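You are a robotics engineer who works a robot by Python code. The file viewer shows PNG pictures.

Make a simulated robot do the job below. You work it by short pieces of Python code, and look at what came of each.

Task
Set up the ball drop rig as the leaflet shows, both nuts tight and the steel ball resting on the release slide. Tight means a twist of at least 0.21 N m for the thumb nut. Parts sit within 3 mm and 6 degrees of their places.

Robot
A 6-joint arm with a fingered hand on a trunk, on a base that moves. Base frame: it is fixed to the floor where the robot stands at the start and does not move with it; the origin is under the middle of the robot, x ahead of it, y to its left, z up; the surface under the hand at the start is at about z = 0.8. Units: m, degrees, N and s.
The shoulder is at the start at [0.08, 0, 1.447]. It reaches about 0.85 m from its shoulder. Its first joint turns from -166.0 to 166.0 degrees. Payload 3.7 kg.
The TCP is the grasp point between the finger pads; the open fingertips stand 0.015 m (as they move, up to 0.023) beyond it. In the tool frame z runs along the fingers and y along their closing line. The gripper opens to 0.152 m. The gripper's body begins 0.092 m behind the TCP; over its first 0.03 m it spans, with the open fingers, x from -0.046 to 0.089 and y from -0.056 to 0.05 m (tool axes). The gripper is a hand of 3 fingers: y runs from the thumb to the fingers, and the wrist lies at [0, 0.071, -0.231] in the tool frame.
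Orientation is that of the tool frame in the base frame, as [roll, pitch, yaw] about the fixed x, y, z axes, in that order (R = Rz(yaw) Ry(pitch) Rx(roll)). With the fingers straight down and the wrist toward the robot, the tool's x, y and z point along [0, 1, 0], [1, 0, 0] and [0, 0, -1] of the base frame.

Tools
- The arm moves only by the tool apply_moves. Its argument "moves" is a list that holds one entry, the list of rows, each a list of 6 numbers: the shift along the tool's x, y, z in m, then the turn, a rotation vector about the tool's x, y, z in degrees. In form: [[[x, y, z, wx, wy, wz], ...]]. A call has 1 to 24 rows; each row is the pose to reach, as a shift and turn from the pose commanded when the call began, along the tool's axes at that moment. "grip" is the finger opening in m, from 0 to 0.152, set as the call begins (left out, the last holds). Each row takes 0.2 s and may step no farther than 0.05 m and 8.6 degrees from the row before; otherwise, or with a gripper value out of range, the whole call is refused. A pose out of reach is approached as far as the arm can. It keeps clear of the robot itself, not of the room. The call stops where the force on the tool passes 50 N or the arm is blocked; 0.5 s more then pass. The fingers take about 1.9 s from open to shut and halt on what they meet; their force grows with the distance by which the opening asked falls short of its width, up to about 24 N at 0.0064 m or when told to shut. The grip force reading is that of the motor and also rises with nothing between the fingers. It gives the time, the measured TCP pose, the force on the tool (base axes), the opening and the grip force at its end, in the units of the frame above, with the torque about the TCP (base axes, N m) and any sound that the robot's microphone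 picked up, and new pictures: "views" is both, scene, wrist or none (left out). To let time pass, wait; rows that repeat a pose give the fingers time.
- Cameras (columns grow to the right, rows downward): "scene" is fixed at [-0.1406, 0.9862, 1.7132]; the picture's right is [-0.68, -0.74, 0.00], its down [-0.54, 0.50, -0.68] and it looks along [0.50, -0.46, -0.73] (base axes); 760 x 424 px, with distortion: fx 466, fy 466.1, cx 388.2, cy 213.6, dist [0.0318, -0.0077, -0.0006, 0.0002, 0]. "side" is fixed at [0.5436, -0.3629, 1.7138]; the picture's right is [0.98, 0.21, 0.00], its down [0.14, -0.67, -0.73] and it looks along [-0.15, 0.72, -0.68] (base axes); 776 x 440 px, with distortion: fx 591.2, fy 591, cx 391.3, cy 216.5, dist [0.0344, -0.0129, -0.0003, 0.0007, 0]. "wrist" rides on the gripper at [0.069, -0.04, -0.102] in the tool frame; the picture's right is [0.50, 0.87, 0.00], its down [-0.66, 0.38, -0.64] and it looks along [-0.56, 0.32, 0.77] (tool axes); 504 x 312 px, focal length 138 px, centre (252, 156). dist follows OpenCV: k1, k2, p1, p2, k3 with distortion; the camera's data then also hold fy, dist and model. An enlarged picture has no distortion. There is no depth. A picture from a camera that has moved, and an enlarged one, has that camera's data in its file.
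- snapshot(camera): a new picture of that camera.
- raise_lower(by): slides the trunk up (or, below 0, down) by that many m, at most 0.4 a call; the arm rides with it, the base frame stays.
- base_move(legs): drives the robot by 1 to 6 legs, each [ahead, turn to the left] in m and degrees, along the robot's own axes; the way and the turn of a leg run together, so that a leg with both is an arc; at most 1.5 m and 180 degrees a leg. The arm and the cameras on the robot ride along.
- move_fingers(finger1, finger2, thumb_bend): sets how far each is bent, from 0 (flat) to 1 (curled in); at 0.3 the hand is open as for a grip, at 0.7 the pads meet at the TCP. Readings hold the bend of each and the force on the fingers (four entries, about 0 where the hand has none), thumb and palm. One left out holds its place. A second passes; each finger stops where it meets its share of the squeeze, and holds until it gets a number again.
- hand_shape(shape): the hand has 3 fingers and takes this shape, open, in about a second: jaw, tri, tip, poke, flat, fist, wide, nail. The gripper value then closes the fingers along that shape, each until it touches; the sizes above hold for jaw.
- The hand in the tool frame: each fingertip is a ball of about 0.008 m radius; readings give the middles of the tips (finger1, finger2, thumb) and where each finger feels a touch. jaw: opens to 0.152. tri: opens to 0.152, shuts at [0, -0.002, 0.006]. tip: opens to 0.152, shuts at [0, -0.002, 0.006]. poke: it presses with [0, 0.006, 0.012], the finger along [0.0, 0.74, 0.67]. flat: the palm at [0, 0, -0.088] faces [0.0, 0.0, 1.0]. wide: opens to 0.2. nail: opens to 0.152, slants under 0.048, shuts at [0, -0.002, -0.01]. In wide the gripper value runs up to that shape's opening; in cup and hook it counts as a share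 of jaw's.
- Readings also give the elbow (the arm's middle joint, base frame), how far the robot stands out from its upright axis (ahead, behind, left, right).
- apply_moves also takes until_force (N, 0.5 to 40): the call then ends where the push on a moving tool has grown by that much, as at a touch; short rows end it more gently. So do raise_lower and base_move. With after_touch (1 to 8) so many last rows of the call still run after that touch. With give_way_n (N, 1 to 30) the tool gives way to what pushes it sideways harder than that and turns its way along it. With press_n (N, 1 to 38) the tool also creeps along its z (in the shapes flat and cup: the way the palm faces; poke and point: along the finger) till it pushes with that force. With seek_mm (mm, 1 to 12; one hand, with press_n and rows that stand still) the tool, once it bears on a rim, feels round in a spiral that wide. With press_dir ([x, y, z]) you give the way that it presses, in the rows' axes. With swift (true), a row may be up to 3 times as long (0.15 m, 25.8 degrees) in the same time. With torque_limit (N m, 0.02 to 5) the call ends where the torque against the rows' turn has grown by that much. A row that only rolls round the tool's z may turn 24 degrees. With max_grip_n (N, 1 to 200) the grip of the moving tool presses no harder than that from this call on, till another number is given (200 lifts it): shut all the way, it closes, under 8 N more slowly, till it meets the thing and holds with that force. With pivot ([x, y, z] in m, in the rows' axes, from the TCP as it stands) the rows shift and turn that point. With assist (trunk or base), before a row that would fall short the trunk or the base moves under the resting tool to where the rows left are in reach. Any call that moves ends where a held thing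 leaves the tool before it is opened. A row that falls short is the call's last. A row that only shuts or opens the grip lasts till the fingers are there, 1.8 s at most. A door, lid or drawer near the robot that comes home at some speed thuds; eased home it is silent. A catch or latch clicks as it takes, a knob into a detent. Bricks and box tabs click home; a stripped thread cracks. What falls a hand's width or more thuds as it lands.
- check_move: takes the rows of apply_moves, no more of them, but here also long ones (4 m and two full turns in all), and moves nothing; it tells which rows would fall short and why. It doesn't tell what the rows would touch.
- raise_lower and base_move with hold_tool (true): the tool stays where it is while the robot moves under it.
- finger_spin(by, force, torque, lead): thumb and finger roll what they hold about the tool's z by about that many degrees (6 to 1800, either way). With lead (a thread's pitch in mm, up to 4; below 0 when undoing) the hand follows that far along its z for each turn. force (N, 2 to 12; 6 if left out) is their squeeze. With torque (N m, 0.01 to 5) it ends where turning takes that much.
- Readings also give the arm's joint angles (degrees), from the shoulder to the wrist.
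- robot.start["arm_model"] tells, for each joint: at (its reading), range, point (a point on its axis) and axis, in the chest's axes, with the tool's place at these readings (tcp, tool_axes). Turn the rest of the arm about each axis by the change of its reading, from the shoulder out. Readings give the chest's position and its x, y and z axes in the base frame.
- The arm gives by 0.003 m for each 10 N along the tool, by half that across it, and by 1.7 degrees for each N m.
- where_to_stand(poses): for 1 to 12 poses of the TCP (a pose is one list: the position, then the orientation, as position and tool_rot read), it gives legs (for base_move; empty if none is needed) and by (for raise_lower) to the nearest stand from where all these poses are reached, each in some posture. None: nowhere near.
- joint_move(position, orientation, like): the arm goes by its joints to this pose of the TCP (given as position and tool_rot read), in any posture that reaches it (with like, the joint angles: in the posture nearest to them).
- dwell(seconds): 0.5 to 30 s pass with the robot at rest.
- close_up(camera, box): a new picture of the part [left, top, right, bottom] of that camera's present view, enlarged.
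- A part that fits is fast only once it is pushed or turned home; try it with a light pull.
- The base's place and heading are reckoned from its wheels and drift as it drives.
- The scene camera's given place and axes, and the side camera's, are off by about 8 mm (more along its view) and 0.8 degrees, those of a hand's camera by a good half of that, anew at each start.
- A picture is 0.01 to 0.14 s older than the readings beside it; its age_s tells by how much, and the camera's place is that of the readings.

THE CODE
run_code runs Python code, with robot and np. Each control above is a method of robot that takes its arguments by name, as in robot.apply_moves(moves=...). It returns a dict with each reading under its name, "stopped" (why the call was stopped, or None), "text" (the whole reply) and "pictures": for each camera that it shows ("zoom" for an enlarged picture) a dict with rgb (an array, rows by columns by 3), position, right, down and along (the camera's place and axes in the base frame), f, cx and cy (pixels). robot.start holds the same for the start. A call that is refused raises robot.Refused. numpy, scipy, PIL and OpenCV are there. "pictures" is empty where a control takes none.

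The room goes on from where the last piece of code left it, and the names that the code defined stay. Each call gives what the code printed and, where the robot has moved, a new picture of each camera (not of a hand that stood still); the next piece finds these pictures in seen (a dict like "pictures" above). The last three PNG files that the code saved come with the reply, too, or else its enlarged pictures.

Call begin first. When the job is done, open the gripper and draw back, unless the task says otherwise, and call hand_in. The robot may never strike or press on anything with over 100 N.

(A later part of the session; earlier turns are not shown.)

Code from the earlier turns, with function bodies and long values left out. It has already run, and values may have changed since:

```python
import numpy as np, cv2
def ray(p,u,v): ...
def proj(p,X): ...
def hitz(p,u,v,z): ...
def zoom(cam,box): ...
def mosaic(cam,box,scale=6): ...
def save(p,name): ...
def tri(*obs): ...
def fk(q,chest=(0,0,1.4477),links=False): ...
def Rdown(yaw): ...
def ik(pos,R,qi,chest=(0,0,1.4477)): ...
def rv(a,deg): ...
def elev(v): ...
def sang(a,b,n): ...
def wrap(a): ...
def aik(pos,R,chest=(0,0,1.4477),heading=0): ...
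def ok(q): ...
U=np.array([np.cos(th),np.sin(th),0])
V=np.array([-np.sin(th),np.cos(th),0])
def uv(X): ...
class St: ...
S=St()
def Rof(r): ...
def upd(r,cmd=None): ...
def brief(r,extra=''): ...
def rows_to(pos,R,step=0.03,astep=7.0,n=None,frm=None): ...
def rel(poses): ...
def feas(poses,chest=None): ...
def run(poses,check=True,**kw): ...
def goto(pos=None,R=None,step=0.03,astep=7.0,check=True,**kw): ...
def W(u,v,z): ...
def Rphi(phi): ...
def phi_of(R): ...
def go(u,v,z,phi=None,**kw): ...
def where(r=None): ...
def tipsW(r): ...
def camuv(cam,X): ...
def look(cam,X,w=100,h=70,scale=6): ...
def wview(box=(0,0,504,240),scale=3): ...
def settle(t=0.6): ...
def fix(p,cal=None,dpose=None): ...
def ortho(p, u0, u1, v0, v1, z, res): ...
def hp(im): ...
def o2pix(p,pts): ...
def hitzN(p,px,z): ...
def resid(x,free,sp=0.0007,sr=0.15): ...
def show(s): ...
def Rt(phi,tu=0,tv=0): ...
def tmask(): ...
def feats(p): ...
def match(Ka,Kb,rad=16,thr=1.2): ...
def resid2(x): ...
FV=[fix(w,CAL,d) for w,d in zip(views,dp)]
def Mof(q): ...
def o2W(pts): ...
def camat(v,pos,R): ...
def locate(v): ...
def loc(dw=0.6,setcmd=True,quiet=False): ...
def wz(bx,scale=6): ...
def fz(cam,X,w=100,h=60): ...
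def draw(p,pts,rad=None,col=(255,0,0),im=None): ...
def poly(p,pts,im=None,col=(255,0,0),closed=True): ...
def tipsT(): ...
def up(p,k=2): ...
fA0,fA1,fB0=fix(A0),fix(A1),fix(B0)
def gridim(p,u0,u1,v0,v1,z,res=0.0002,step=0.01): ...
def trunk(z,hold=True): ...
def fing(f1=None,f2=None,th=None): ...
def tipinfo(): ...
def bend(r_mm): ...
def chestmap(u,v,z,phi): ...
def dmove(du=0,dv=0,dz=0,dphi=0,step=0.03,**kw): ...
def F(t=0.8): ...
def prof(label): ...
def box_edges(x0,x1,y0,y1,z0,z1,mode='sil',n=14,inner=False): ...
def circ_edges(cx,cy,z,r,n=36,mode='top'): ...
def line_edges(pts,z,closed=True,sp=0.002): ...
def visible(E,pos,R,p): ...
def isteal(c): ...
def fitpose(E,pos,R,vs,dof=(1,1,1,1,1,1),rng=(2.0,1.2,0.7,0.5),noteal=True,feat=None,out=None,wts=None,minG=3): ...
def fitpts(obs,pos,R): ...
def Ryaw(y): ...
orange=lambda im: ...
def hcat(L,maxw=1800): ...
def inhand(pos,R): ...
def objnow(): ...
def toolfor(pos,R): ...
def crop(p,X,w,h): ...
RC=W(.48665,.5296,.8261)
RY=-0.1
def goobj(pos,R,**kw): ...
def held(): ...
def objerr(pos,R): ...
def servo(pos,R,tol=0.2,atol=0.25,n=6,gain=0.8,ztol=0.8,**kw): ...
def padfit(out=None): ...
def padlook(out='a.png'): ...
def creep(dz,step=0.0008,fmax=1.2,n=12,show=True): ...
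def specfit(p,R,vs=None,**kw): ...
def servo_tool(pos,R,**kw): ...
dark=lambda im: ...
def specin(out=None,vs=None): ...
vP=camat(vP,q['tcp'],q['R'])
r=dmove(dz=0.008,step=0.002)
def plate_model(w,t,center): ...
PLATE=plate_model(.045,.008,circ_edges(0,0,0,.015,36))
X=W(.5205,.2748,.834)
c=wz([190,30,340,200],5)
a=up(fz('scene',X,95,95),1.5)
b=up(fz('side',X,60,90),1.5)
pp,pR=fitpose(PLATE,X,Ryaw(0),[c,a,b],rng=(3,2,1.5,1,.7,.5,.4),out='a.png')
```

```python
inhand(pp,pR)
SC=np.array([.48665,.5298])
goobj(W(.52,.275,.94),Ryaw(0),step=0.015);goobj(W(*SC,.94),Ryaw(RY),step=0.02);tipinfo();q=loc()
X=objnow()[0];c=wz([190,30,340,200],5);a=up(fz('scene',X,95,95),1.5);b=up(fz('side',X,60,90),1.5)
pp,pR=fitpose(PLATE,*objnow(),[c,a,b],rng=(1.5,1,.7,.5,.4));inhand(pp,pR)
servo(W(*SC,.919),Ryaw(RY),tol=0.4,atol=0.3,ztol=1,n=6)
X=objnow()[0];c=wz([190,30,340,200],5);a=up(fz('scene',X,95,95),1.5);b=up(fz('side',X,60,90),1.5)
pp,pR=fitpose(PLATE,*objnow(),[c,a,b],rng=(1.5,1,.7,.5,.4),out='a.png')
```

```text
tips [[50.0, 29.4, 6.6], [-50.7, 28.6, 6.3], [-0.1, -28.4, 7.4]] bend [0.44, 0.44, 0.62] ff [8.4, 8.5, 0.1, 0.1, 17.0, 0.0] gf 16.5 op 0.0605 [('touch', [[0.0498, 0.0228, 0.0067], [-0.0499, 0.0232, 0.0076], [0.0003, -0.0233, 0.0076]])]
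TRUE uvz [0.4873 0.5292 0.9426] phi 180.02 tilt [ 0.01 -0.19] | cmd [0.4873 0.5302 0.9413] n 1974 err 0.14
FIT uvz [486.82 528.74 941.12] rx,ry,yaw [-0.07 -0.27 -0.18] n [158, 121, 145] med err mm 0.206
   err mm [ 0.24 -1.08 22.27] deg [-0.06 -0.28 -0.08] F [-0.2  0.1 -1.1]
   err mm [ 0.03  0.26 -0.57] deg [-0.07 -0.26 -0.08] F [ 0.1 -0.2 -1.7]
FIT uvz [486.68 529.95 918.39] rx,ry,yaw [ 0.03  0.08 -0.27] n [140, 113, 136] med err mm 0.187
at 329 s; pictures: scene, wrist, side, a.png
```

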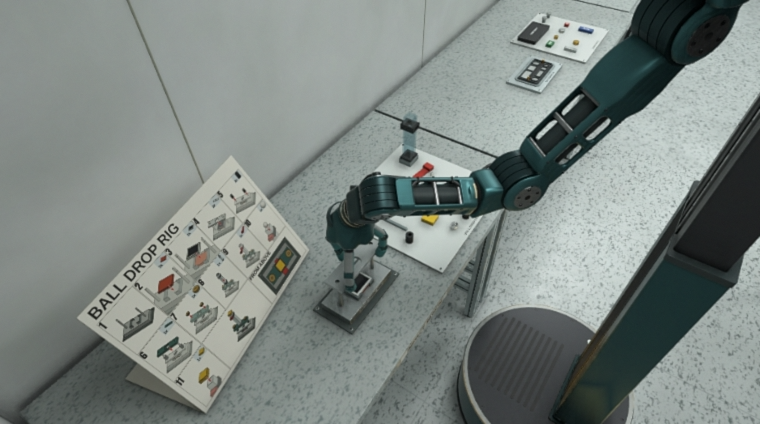

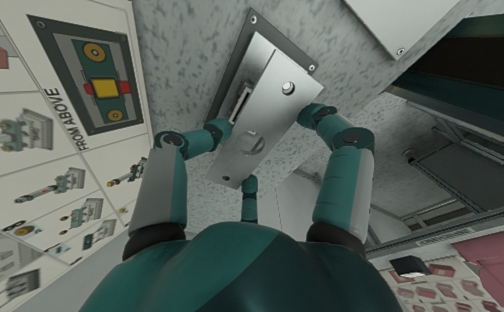

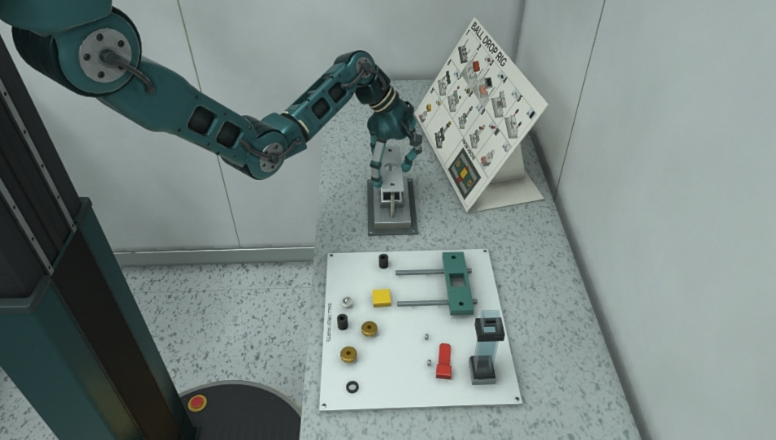

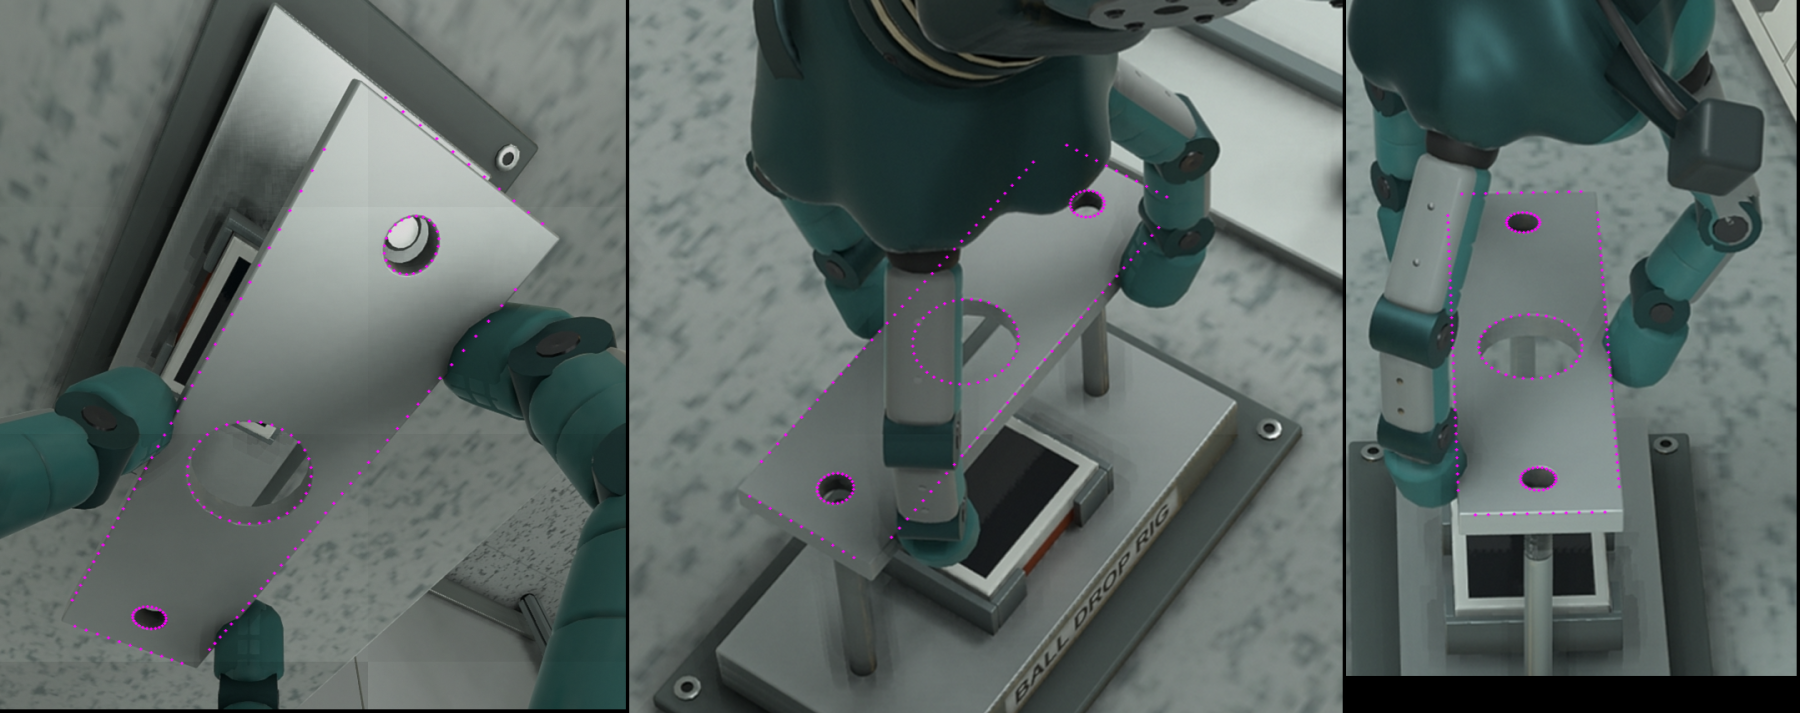

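```python
def descend(pos_xy,R,zs,uf=4,step=0.002):
    for z in zs:
        r=goobj(W(*pos_xy,z),R,step=step,until_force=uf);st=r['stopped']
        loc(0.5,quiet=True);e,a=objerr(W(*pos_xy,z),R);print(z,'err',e.round(2),a.round(2),'F',uv(np.array(S.last['mean force'])).round(1),'T',S.last['wrist_torque'],S.last['finger forces'],st)
        if st: return False
    return True
descend(SC,Ryaw(RY),[.910,.902,.885,.868,.855])
X=objnow()[0];c=wz([190,30,340,200],5);a=up(fz('scene',X,95,95),1.5);b=up(fz('side',X,60,90),1.5)
pp,pR=fitpose(PLATE,*objnow(),[c,a,b],rng=(1.5,1,.7,.5,.4),out='a.png')
```

```text
0.91 err [ 0.24  0.26 -0.56] [ 0.04  0.47 -0.03] F [-0.   0.1 -1. ] T [0.01, 0.01, -0.01] [8.5, 8.5, 0.1, 0.0, 16.9, 0.0] None
0.902 err [ 0.44 -0.25  0.42] [-0.1  -0.24 -0.04] F [-0.   0.3 -1.4] T [-0.03, -0.02, 0.01] [8.4, 8.4, 0.0, 0.0, 16.9, 0.0] None
0.885 err [-0.48  0.13 -0.37] [-0.1  -0.22 -0.04] F [-0.4  0.1 -1.3] T [0.0, -0.02, -0.01] [8.4, 8.5, 0.1, 0.0, 16.9, 0.0] None
0.868 err [-0.08  0.58  1.06] [0.28 0.1  0.47] F [-0.1 -0.  -1. ] T [-0.01, -0.02, -0.03] [8.3, 8.5, 0.0, 0.0, 16.8, 0.0] None
0.855 err [-0.62 -0.3   0.18] [-0.38  0.24 -0.15] F [-0.1  0.  -0.6] T [0.01, 0.02, -0.01] [8.3, 8.3, 0.0, 0.1, 16.8, 0.0] None
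FIT uvz [485.99 529.43 855.19] rx,ry,yaw [-0.36  0.58 -0.09] n [122, 94, 123] med err mm 0.170
at 341 s; pictures: scene, wrist, side, a.png
```

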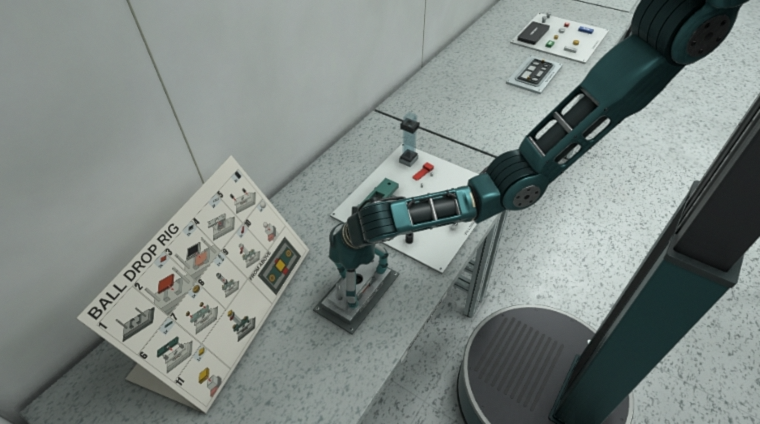

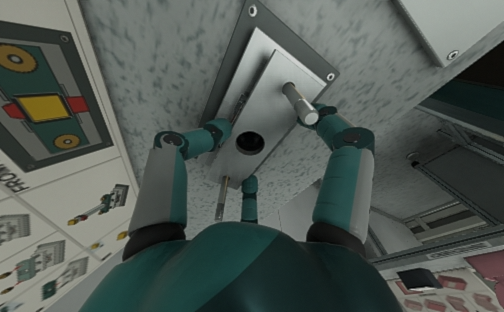

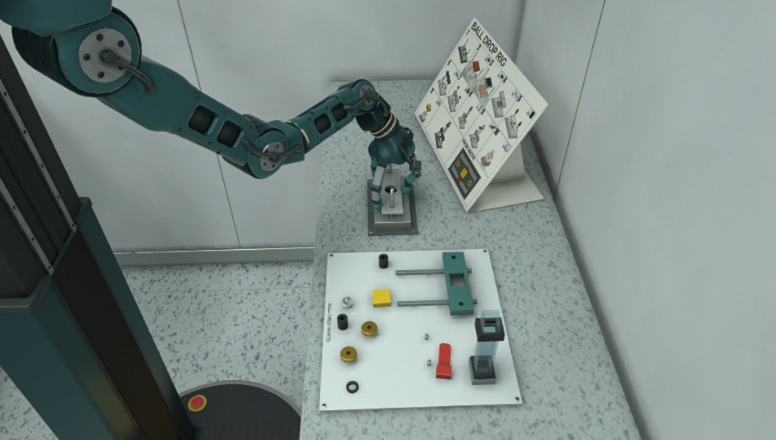

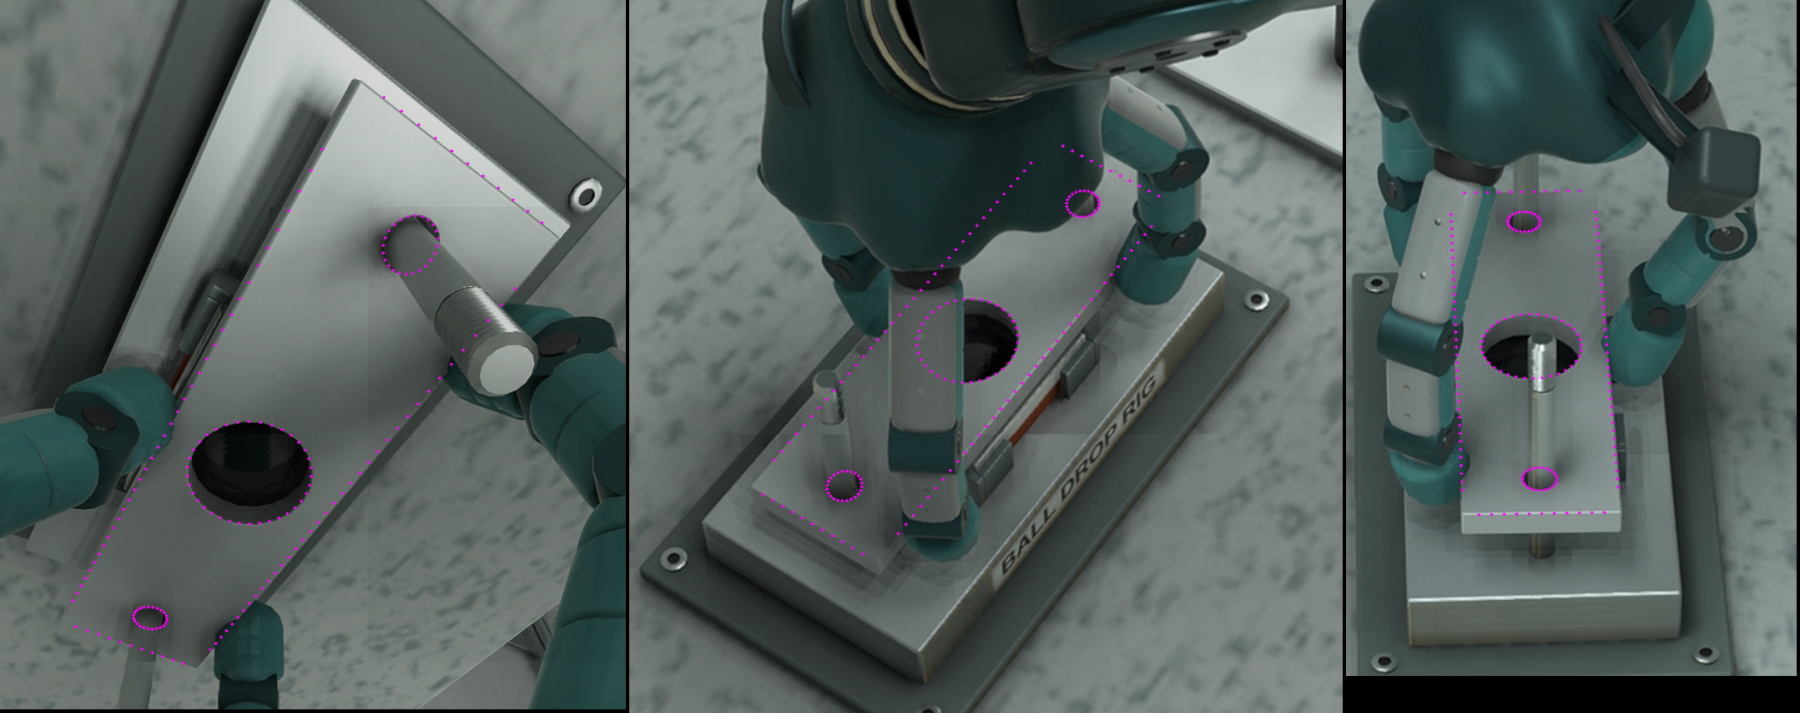

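```python
goobj(W(*SC,.853),Ryaw(RY),step=0.001)
creep(0.006,step=0.0008,fmax=1.9);loc(0,setcmd=False);print(uv(objnow()[0]))
fing(None,None,bend(31));fing(bend(66),bend(66),bend(37));settle(0.5)
dmove(dz=0.012,step=0.003);q=loc()
X=W(*SC,.8505);c=wz([190,30,340,200],5);a=up(fz('scene',X,95,95),1.5);b=up(fz('side',X,60,90),1.5)
pp,pR=fitpose(PLATE,X,Ryaw(0),[c,a,b],rng=(1.5,1,.7,.5,.4),out='a.png')
dmove(dz=0.08,step=0.015);where()
```

```text
0.8537 [-0.1  0.2 -0.9] [8.3, 8.4, 0.0, 0.0, 16.7, 0.0]
0.8529 [-0.1 -0.  -0.6] [8.5, 8.5, 0.1, 0.1, 17.0, 0.0]
0.8521 [-0.   0.1 -0.1] [8.6, 8.8, 0.0, 0.0, 17.2, 0.0]
0.8513 [-0.1 -0.1  1.6] [8.9, 9.0, 0.1, 0.0, 17.8, 0.0]
0.8505 [0.  0.  1.8] [8.7, 9.1, 0.0, 0.0, 17.9, 0.0]
0.8497 [-0.2 -0.5  3.6] [9.0, 9.2, 0.0, 0.1, 18.1, 0.0]
TRUE uvz [0.4877 0.5303 0.8517] phi 179.97 tilt [-0.21  0.1 ] | cmd [0.4872 0.5302 0.8497] n 2148 err 0.18
[0.4872 0.5298 0.8502]
  tips [[46.9, 25.8, 6.5], [-47.0, 26.9, 5.7], [-0.2, -36.1, 6.4]] bend [0.46, 0.46, 0.56] ff [1.7, 1.5, 0.0, 0.1, 0.0, 0.0] gf 1.4 op 0.0641 [('touch', [[0.0472, 0.0199, 0.0065], [-0.047, 0.0202, 0.0052], None])]
  tips [[58.8, 34.2, 6.4], [-58.3, 33.7, 6.3], [0.2, -37.2, 5.5]] bend [0.38, 0.38, 0.55] ff [0.0, 0.0, 0.0, 0.0, 0.0, 0.0] gf 0.1 op 0.0777 []
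TRUE uvz [0.488  0.5298 0.8614] phi 179.97 tilt [-0.41  0.13] | cmd [0.4872 0.5302 0.8617] n 2189 err 0.16
FIT uvz [487.32 529.77 850.71] rx,ry,yaw [-0.01  0.52 -0.11] n [159, 106, 142] med err mm 0.175
t 354.0 uvz [0.4856 0.5295 0.9417] phi 180.00 tilt [-0.3  0.3] F [ 0.2 -1.  -0.3] T [-0.02, 0.01, 0.0] op 0.0768 gf 0.0 stop None
at 354 s; pictures: scene, wrist, side, a.png
```

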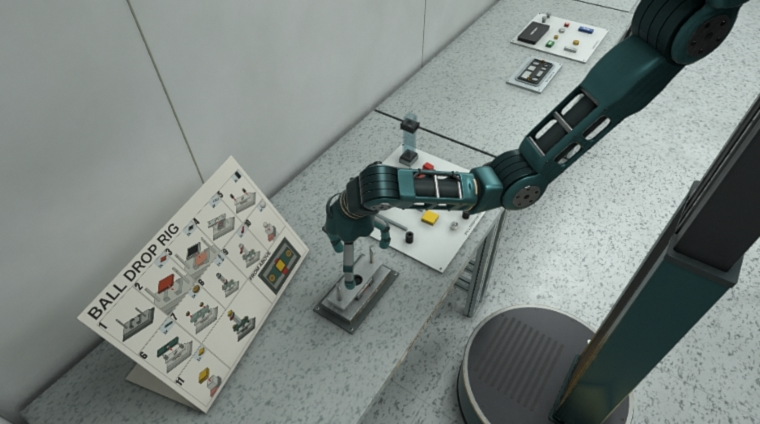

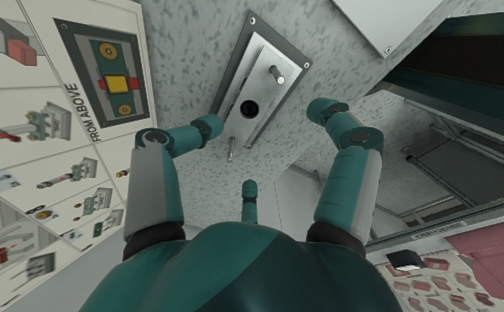

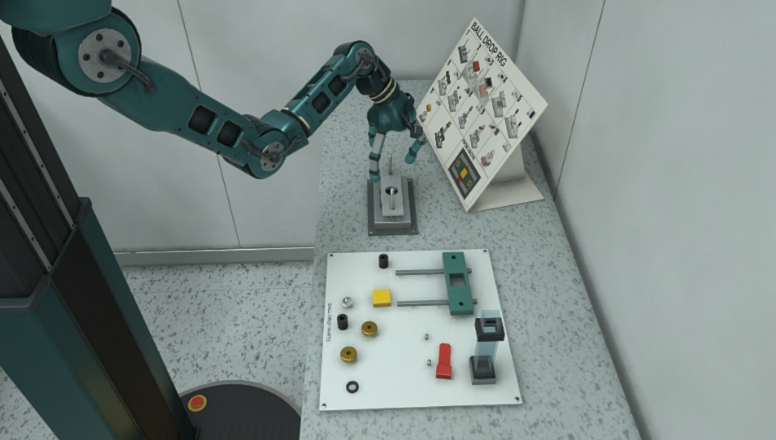

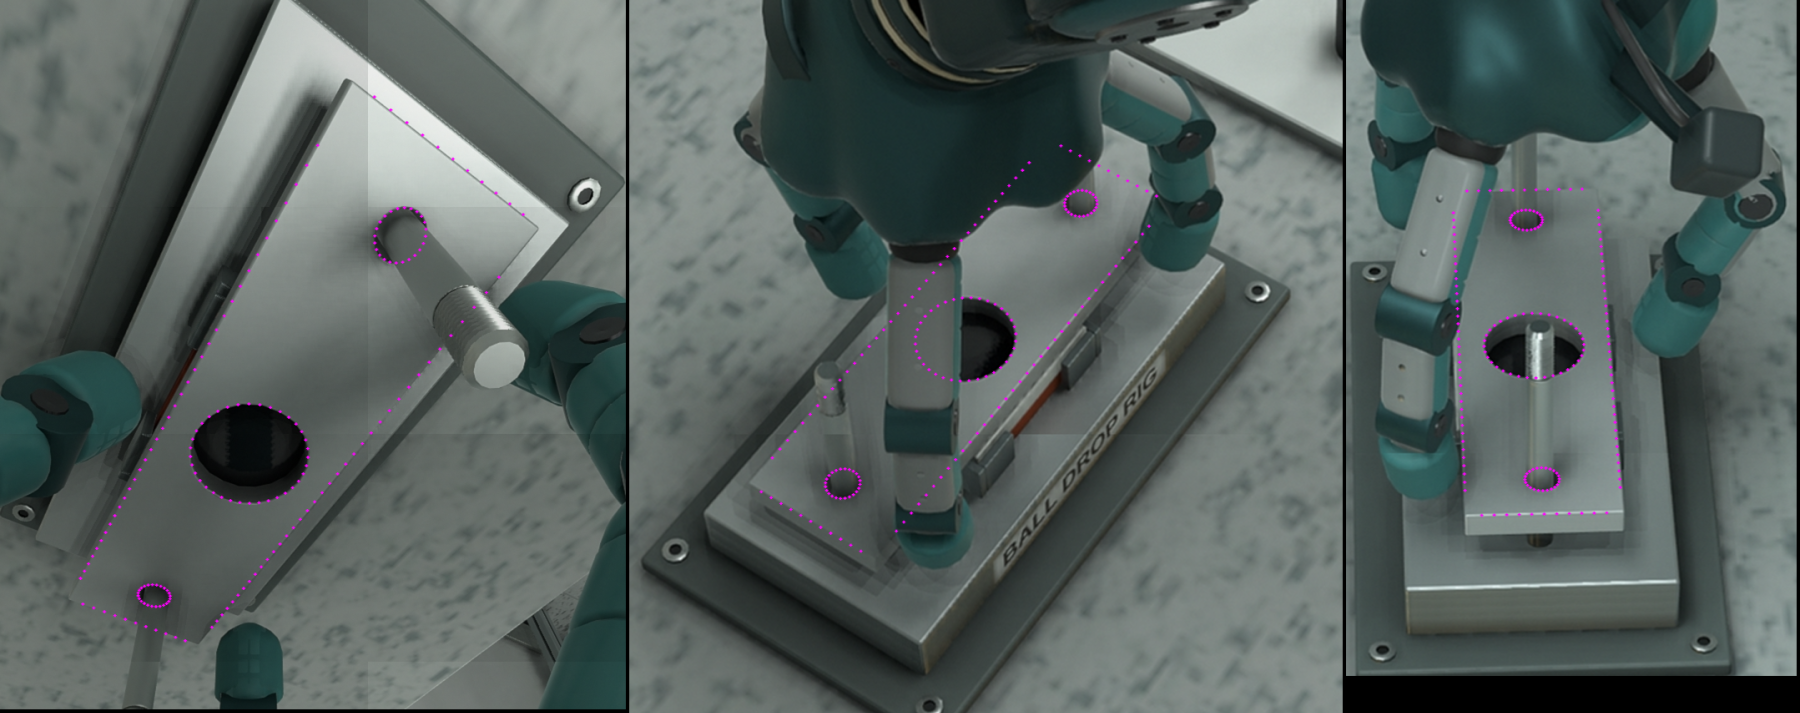

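```python
def cyl_model(r,h,rh=None,n=48):
    E=[circ_edges(0,0,0,r,n,'topsil'),circ_edges(0,0,-h,r,n,'bot')]
    if rh: E.append(circ_edges(0,0,0,rh,24,'top'))
    L=[]
    for a_ in np.arange(96)*2*np.pi/96:
        a0,a1=a_-np.pi/96,a_+np.pi/96
        for z in np.linspace(-h*0.9,-h*0.1,max(3,int(h/0.002))): L.append([r*np.cos(a_),r*np.sin(a_),z,0,0,1,np.cos(a0),np.sin(a0),0,np.cos(a1),np.sin(a1),0,0])
    return np.vstack(E+[np.array(L)])
go(0.47,0.40,0.94,175);S.last=robot.hand_shape(shape='tri');go(0.4633,0.34,0.87,170,grip=0.04);go(0.4633,0.34,0.852,170);q=loc()
X=W(.4633,.34,.8347);c=wz([215,90,290,160],6)
save(gridim(c,0.448,0.478,0.325,0.355,0.8345,0.00005,0.005),'b.png')
for h in (0.024,0.025):
    SP=cyl_model(.009,h,.0046)
    pp,pR=fitpose(SP,X,Ryaw(0),[c,up(crop(fA0,X,140,200),3),up(crop(fB0,X,140,200),3)],dof=(1,1,1,0,0,0),rng=(1,.7,.5,.4),out='a.png')
```

```text
TRUE uvz [0.4618 0.3388 0.8519] phi 169.91 tilt [0.01 0.07] | cmd [0.4633 0.34   0.852 ] n 1335 err 0.14
FIT uvz [463.22 339.85 834.48] rx,ry,yaw [0. 0. 0.] n [30, 45, 33] med err mm 0.150
FIT uvz [463.28 339.82 834.24] rx,ry,yaw [0. 0. 0.] n [45, 45, 50] med err mm 0.209
at 359 s; pictures: scene, wrist, side, b.png, a.png
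```

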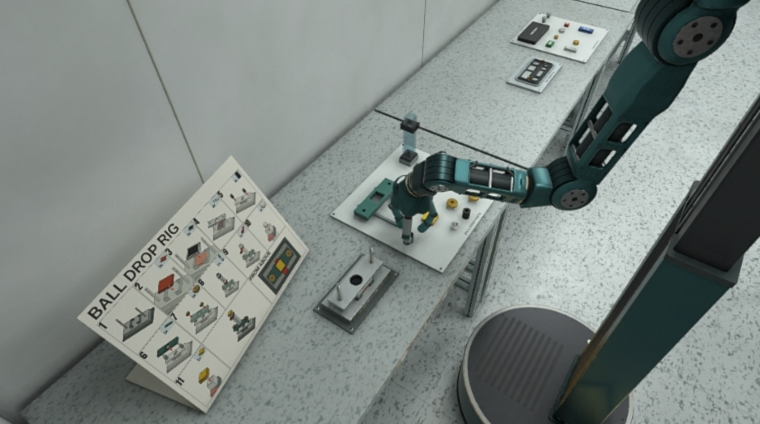

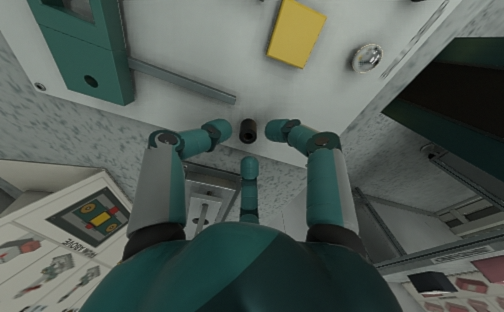

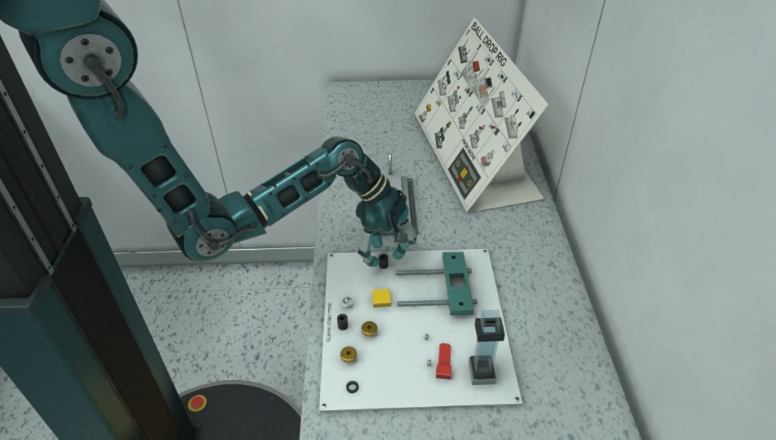

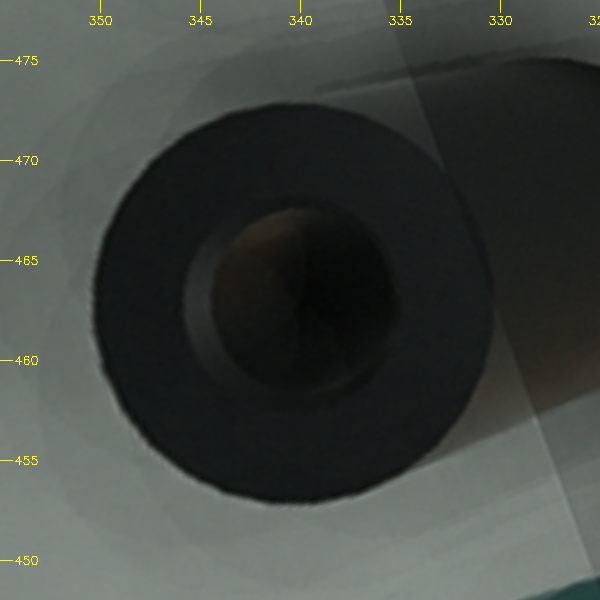

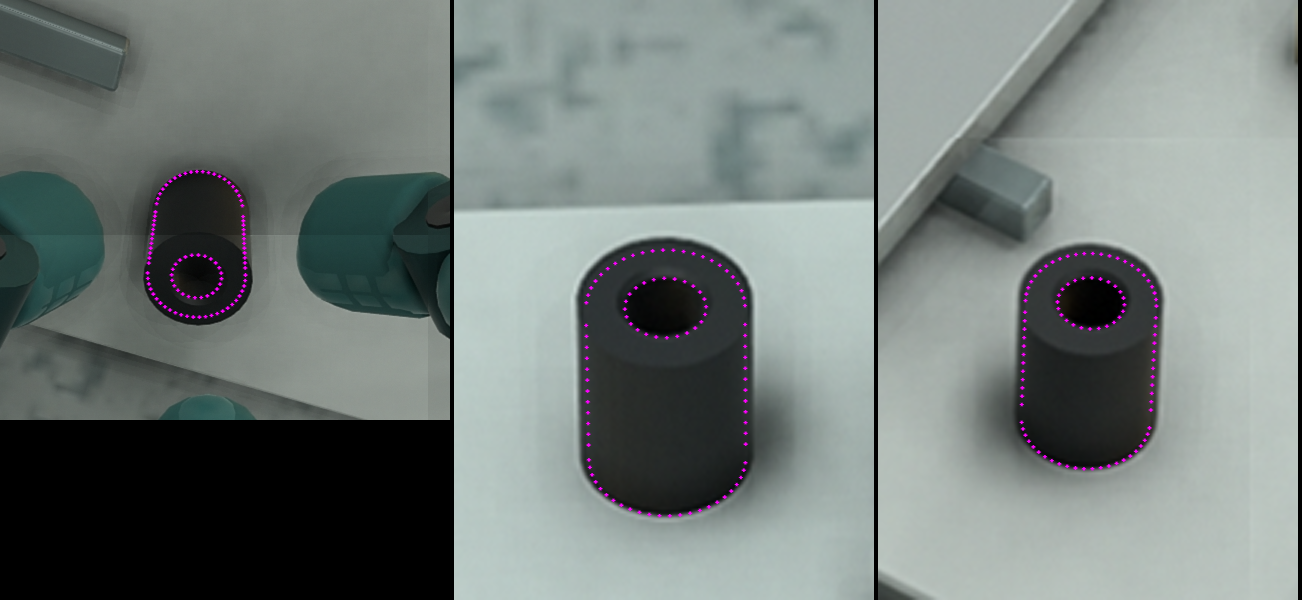

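```python
SP=cyl_model(.010,.025)
pp,pR=fitpose(SP,W(.463,.34,.8352),Ryaw(0),[c,up(crop(fA0,X,140,200),3),up(crop(fB0,X,140,200),3)],dof=(1,1,1,0,0,0),rng=(1,.7,.5,.4))
def pick_round(P,phi,ztcp,grip_n,lift=0.012,pre=None):
    u_,v_,_=uv(P)
    go(u_,v_,ztcp+0.008,phi,step=0.01);servo_tool(W(u_,v_,ztcp),Rphi(phi),tol=0.7,atol=0.6,ztol=0.8,n=4)
    r=goto(grip=0.0,max_grip_n=grip_n);settle(1.2);tipinfo()
    r=dmove(dz=lift,step=0.003);print(r['stopped']);settle(0.5);tipinfo()
pick_round(pp,170,0.829,10)
q=loc()
def spfit(P,R,out='a.png',rng=(2,1.2,.7,.5,.4),model=None,**kw):
    c=wz([215,100,290,170],6);a=up(fz('scene',P-[0,0,.01],36,40),2.5);b=up(fz('side',P-[0,0,.01],36,40),2.5)
    return fitpose(SP if model is None else model,P,R,[c,a,b],dof=(1,1,1,1,1,0),rng=rng,out=out,**kw)
pp,pR=spfit(pp+[0,0,.012],Ryaw(0))
```

```text
FIT uvz [463.19 339.86 835.28] rx,ry,yaw [0. 0. 0.] n [71, 72, 72] med err mm 0.090
   err mm [0.55 0.38 8.11] deg [ 0.08 -0.01 -0.1 ] F [ 0.3 -0.1  0.3]
   err mm [ 1.09 -0.23  0.08] deg [-0.15 -0.21  0.24] F [-0.1  0.2 -0.2]
   err mm [ 0.28 -0.05 -0.12] deg [-0.16 -0.2   0.23] F [-0.  -0.   0.4]
  tips [[13.0, 8.0, 6.5], [-14.4, 8.8, 6.5], [-0.6, -13.5, 6.4]] bend [0.66, 0.66, 0.66] ff [9.2, 9.2, 0.0, 0.0, 7.9, 0.0] gf 9.9 op 0.0153 [('touch', [[0.0072, 0.0063, 0.0062], [-0.0089, 0.0072, 0.0054], [-0.0002, -0.008, 0.0047]])]
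None
  tips [[14.1, 7.9, 6.2], [-14.8, 8.0, 5.9], [0.0, -14.0, 4.6]] bend [0.66, 0.66, 0.66] ff [9.4, 9.9, 0.0, 0.0, 8.3, 0.0] gf 10.2 op 0.0164 [('touch', [[0.008, 0.0059, 0.0061], [-0.0095, 0.0072, 0.0067], [0.0, -0.0086, 0.0049]])]
TRUE uvz [0.4635 0.3399 0.8406] phi 170.25 tilt [ 0.21 -0.15] | cmd [0.4635 0.3398 0.8409] n 1461 err 0.14
FIT uvz [461.47 341.37 847.88] rx,ry,yaw [ 0.13 -0.92  0.01] n [26, 19, 24] med err mm 0.041
at 368 s; pictures: scene, wrist, side, a.png
```

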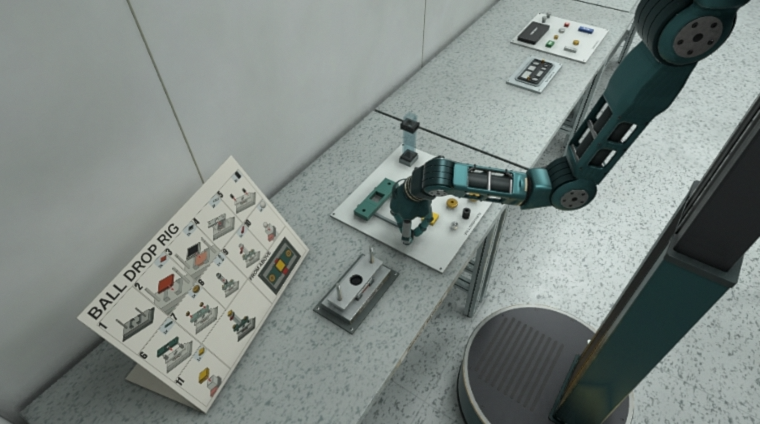

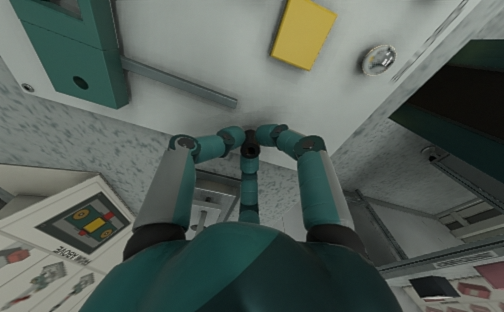

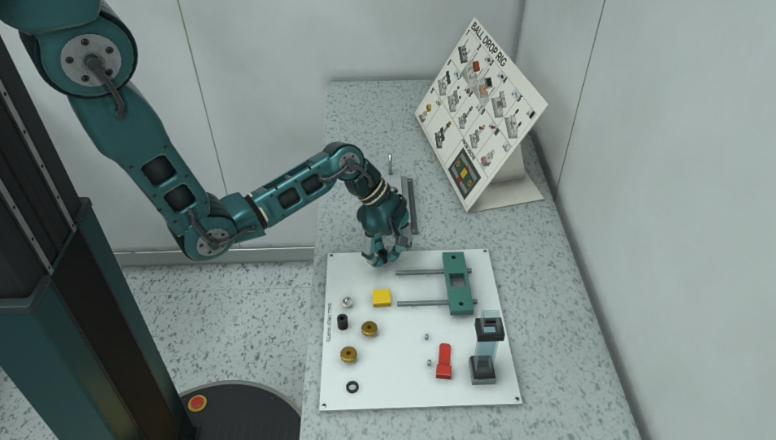

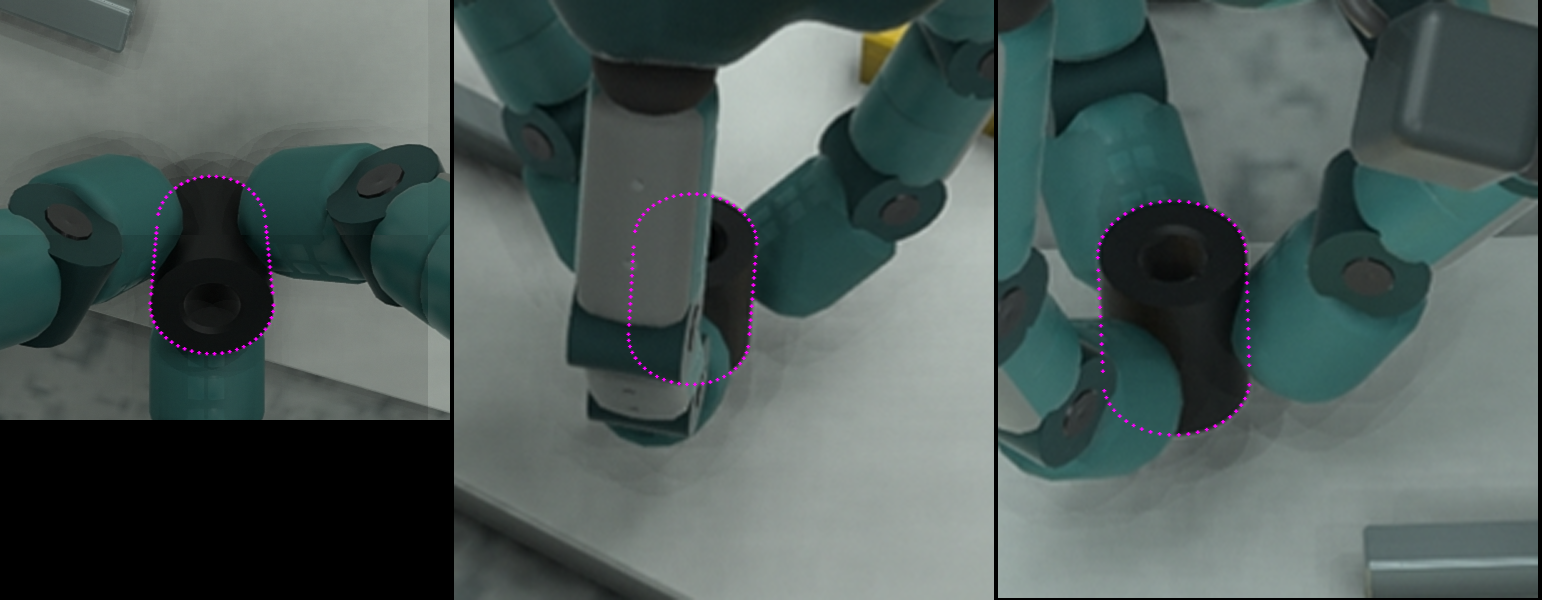

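```python
STL=np.array([.48675,.5898]);STR=np.array([.48655,.4698])
def Rkeep(phi):
    # object orientation: upright, with the yaw that gives the tool about this phi
    Ro=Rphi(phi)@S.obj[1];x=Ro[:,0];return Ryaw(np.degrees(np.arctan2(x@V,x@U)))
inhand(pp,pR)
goobj(W(.463,.35,.96),Rkeep(172),step=0.02);goobj(W(*STL,.96),Rkeep(200),step=0.02);goobj(W(*STL,.945),Rkeep(200));q=loc();tipinfo()
pp,pR=spfit(*objnow(),rng=(1,.7,.5,.4));print(uv(objnow()[0])*1000);inhand(pp,pR)
servo(W(*STL,.9355),Rkeep(200),tol=0.3,atol=0.5,ztol=1,n=8)
pp,pR=spfit(*objnow(),rng=(1,.7,.5,.4))
```

```text
TRUE uvz [0.4893 0.5909 0.9384] phi 199.72 tilt [-0.55 -0.35] | cmd [0.4892 0.5894 0.9377] n 2092 err 0.17
  tips [[13.6, 8.8, 6.1], [-16.0, 7.7, 5.1], [0.0, -14.0, 4.6]] bend [0.66, 0.66, 0.66] ff [9.3, 9.9, 0.0, 0.1, 7.7, 0.0] gf 10.2 op 0.0161 [('touch', [[0.0081, 0.0059, 0.0058], [-0.009, 0.0076, 0.0055], [-0.0001, -0.0072, 0.0051]])]
FIT uvz [487.03 590.99 945.83] rx,ry,yaw [ 0.91 -0.06 29.48] n [27, 8, 8] med err mm 0.051
[486.8479 591.2091 945.7251]
   err mm [ 0.32  1.25 10.43] deg [ 0.84  0.41 -0.28] F [-0.   0.1 -0.2]
   err mm [ 0.17 -0.09 -0.16] deg [-0.1   0.24  0.2 ] F [ 0.1  0.  -0.2]
FIT uvz [487.18 589.51 935.59] rx,ry,yaw [ 0.64  0.95 29.97] n [24, 11, 8] med err mm 0.036
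at 376 s; pictures: scene, wrist, side, a.png
```

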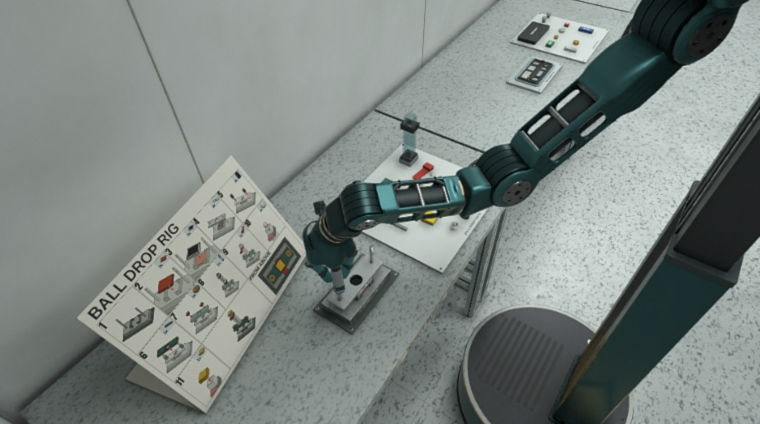

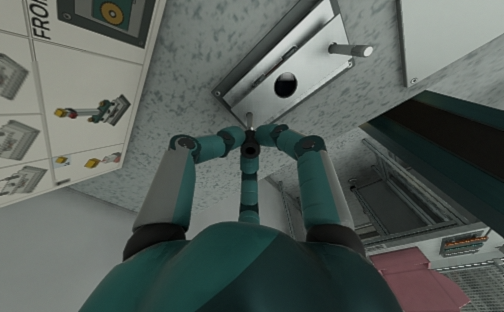

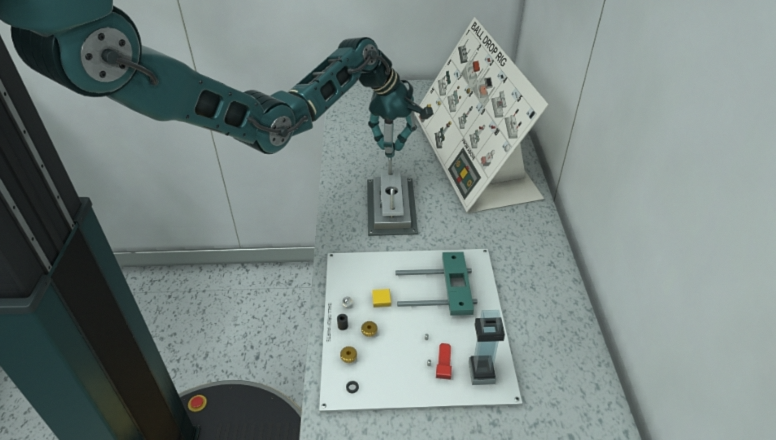

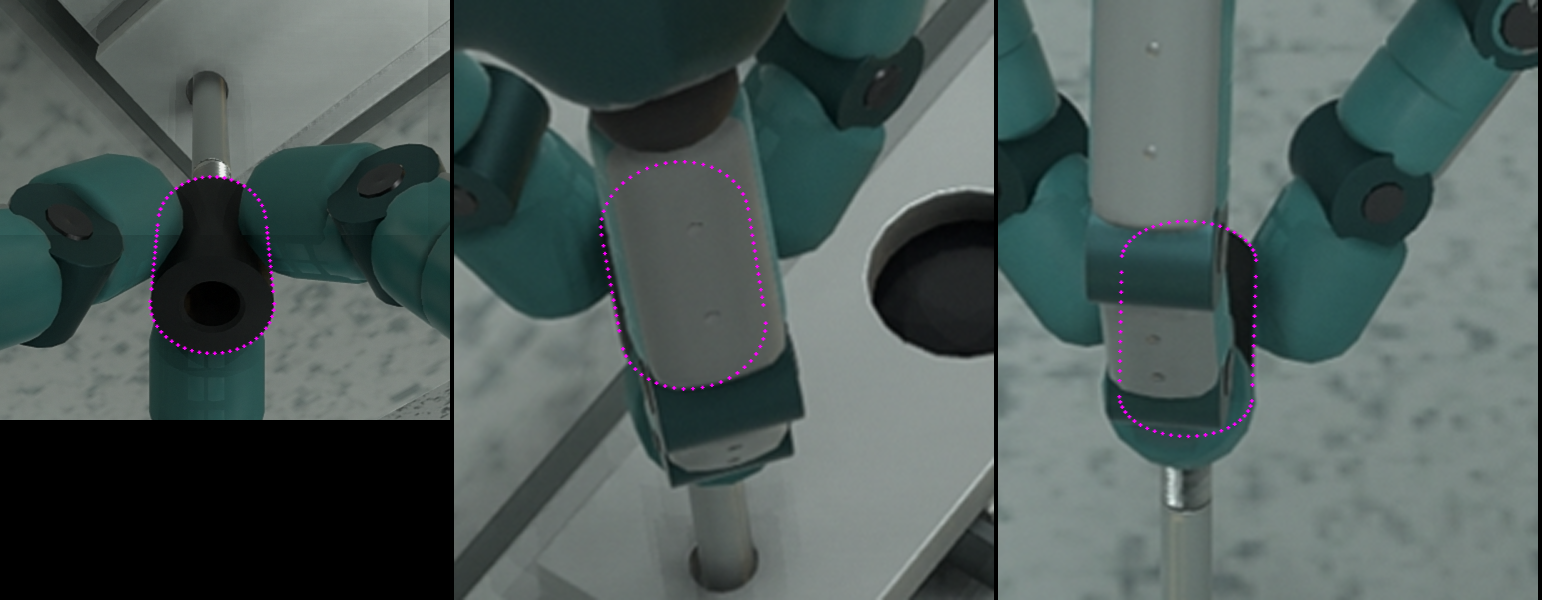

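```python
Rs=Rkeep(200)
okk=descend(STL,Rs,[.928,.918,.900,.880],uf=3.5)
if okk:
    creep(0.008,step=0.0008,fmax=2.0);loc(0,setcmd=False);print(uv(objnow()[0]))
c=wz([200,90,305,200],5);save(c,'a.png')
```

```text
0.928 err [-0.27 -0.97 -0.1 ] [ 0.18 -0.17 -0.3 ] F [ 0.1  0.2 -0.1] T [0.01, 0.01, -0.01] [9.4, 9.6, 0.1, 0.1, 7.7, 0.0] None
0.918 err [ 0.22  0.17 -0.15] [-0.14  0.26  0.2 ] F [-0.3 -0.  -0.3] T [-0.02, -0.02, -0.02] [9.5, 9.9, 0.0, 0.0, 7.5, 0.0] None
0.9 err [ 0.59 -0.01  0.37] [ 0.08 -0.1   0.17] F [-0.2  0.  -0.2] T [0.0, -0.02, 0.01] [9.3, 9.2, 0.0, 0.1, 7.2, 0.1] None
0.88 err [-0.16  0.13 -0.26] [ 0.01 -0.06 -0.31] F [-0.1  0.3  0. ] T [0.0, -0.01, 0.01] [9.7, 9.7, 0.1, 0.0, 7.3, 0.0] None
0.8715 [ 0.1 -0.  -0.2] [10.4, 10.0, 0.1, 0.0, 7.6, 0.1]
0.8707 [-0.3 -0.4  0.1] [10.0, 9.7, 0.0, 0.0, 7.5, 0.1]
0.8699 [-0.4 -0.  -0.2] [9.8, 9.7, 0.1, 0.1, 7.4, 0.0]
0.8691 [-0.2 -0.  -0.2] [10.0, 9.7, 0.0, 0.0, 7.4, 0.0]
0.8683 [-0.3 -0.5  0.4] [10.3, 9.4, 0.0, 0.0, 7.5, 0.1]
0.8675 [ 0.2 -0.6  1.2] [10.3, 9.5, 0.0, 0.1, 7.6, 0.0]
0.8667 [-0.  -0.7  1.9] [10.5, 9.7, 0.0, 0.0, 7.6, 0.0]
0.8659 [1.1 0.6 1.8] [9.6, 9.5, 0.0, 0.1, 6.9, 0.1]
TRUE uvz [0.4882 0.5893 0.8665] phi 199.68 tilt [-0.04 -1.13] | cmd [0.4889 0.5897 0.8659] n 2220 err 0.18
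[0.4859 0.5895 0.8739]
at 397 s; pictures: scene, wrist, side, a.png
```

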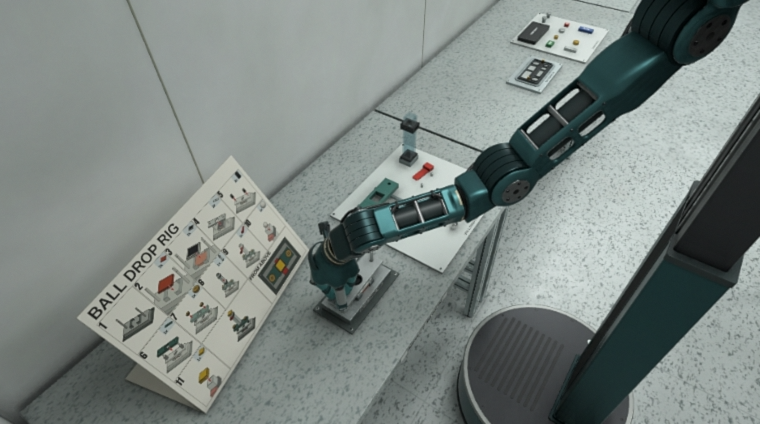

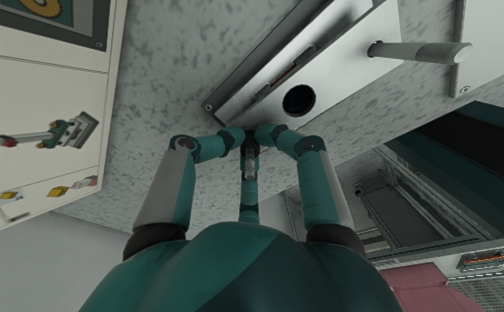

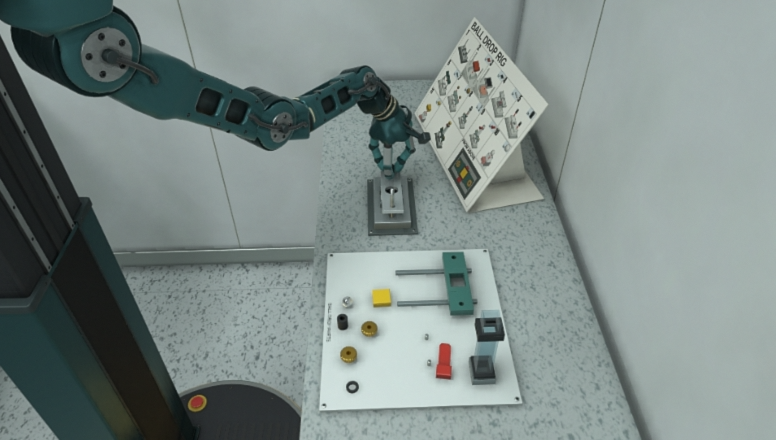

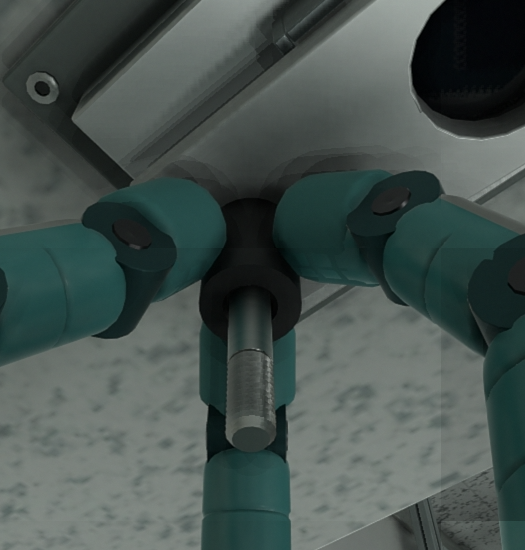

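```python
dmove(dz=0.002);goto(grip=0.036);settle(0.5);tipinfo()
dmove(dz=0.075,step=0.012);where()
go(0.44,0.36,0.945,175,grip=0.04);go(0.3822,0.19,0.90,150);go(0.3822,0.19,0.853,150);q=loc()
X=W(.3822,.19,.8352);c=wz([215,90,290,160],6)
pp,pR=fitpose(SP,X,Ryaw(0),[c,up(crop(fA0,X,140,200),3),up(crop(fB0,X,140,200),3)],dof=(1,1,1,0,0,0),rng=(1,.7,.5,.4))
pick_round(pp,150,0.829,10);q=loc()
pp,pR=spfit(pp+[0,0,.012],Ryaw(0),rng=(3,2,1.2,.7,.5,.4))
save(hcat([up(fz('scene',RC+[0,0,.04],70,70),1.5),up(fz('side',RC+[0,0,.04],60,70),1.5)]),'b.png')
```

```text
tips [[21.4, 13.7, 5.6], [-22.7, 13.1, 5.9], [-0.6, -25.6, 6.3]] bend [0.61, 0.61, 0.6] ff [0.0, 0.0, 0.0, 0.0, 0.0, 0.0] gf 0.0 op 0.0367 []
t 401.1 uvz [0.4879 0.591  0.9424] phi 199.79 tilt [ 0.12 -1.23] F [-0.6 -0.4  1.1] T [-0.01, -0.01, 0.0] op 0.0368 gf 0.1 stop None
TRUE uvz [0.3822 0.189  0.8541] phi 150.36 tilt [ 0.1  -0.17] | cmd [0.3822 0.19   0.853 ] n 1234 err 0.12
FIT uvz [382.1  189.76 835.1 ] rx,ry,yaw [0. 0. 0.] n [71, 72, 72] med err mm 0.076
   err mm [ 0.97 -0.18  7.53] deg [-0.17 -0.09 -0.15] F [-0.2 -0.3  0.2]
   err mm [-0.37  0.12  0.04] deg [ 0.25  0.18 -0.13] F [-0.4 -0.2 -0. ]
  tips [[13.0, 7.4, 6.4], [-12.9, 8.1, 5.8], [-0.8, -18.6, 5.6]] bend [0.67, 0.67, 0.65] ff [6.8, 5.1, 0.0, 0.0, 6.5, 0.1] gf 7.0 op 0.0168 [('touch', [[0.0083, 0.0025, 0.0068], [-0.0073, 0.0037, 0.0054], [0.0011, -0.0117, 0.0064]])]
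None
  tips [[12.0, 7.2, 5.8], [-14.0, 7.9, 5.9], [-0.8, -18.6, 5.6]] bend [0.67, 0.66, 0.65] ff [7.3, 4.6, 0.0, 0.1, 6.5, 0.1] gf 7.7 op 0.0165 [('touch', [[0.0083, 0.0024, 0.0058], [-0.0082, 0.0049, 0.0061], [0.0004, -0.0114, 0.006]])]
TRUE uvz [0.3814 0.1899 0.8419] phi 149.86 tilt [-0.18  0.24] | cmd [0.3817 0.1899 0.841 ] n 1106 err 0.12
FIT uvz [382.81 190.   848.3 ] rx,ry,yaw [ 0.86 -0.47 -0.  ] n [29, 25, 22] med err mm 0.047
at 414 s; pictures: scene, wrist, side, a.png, b.png
```

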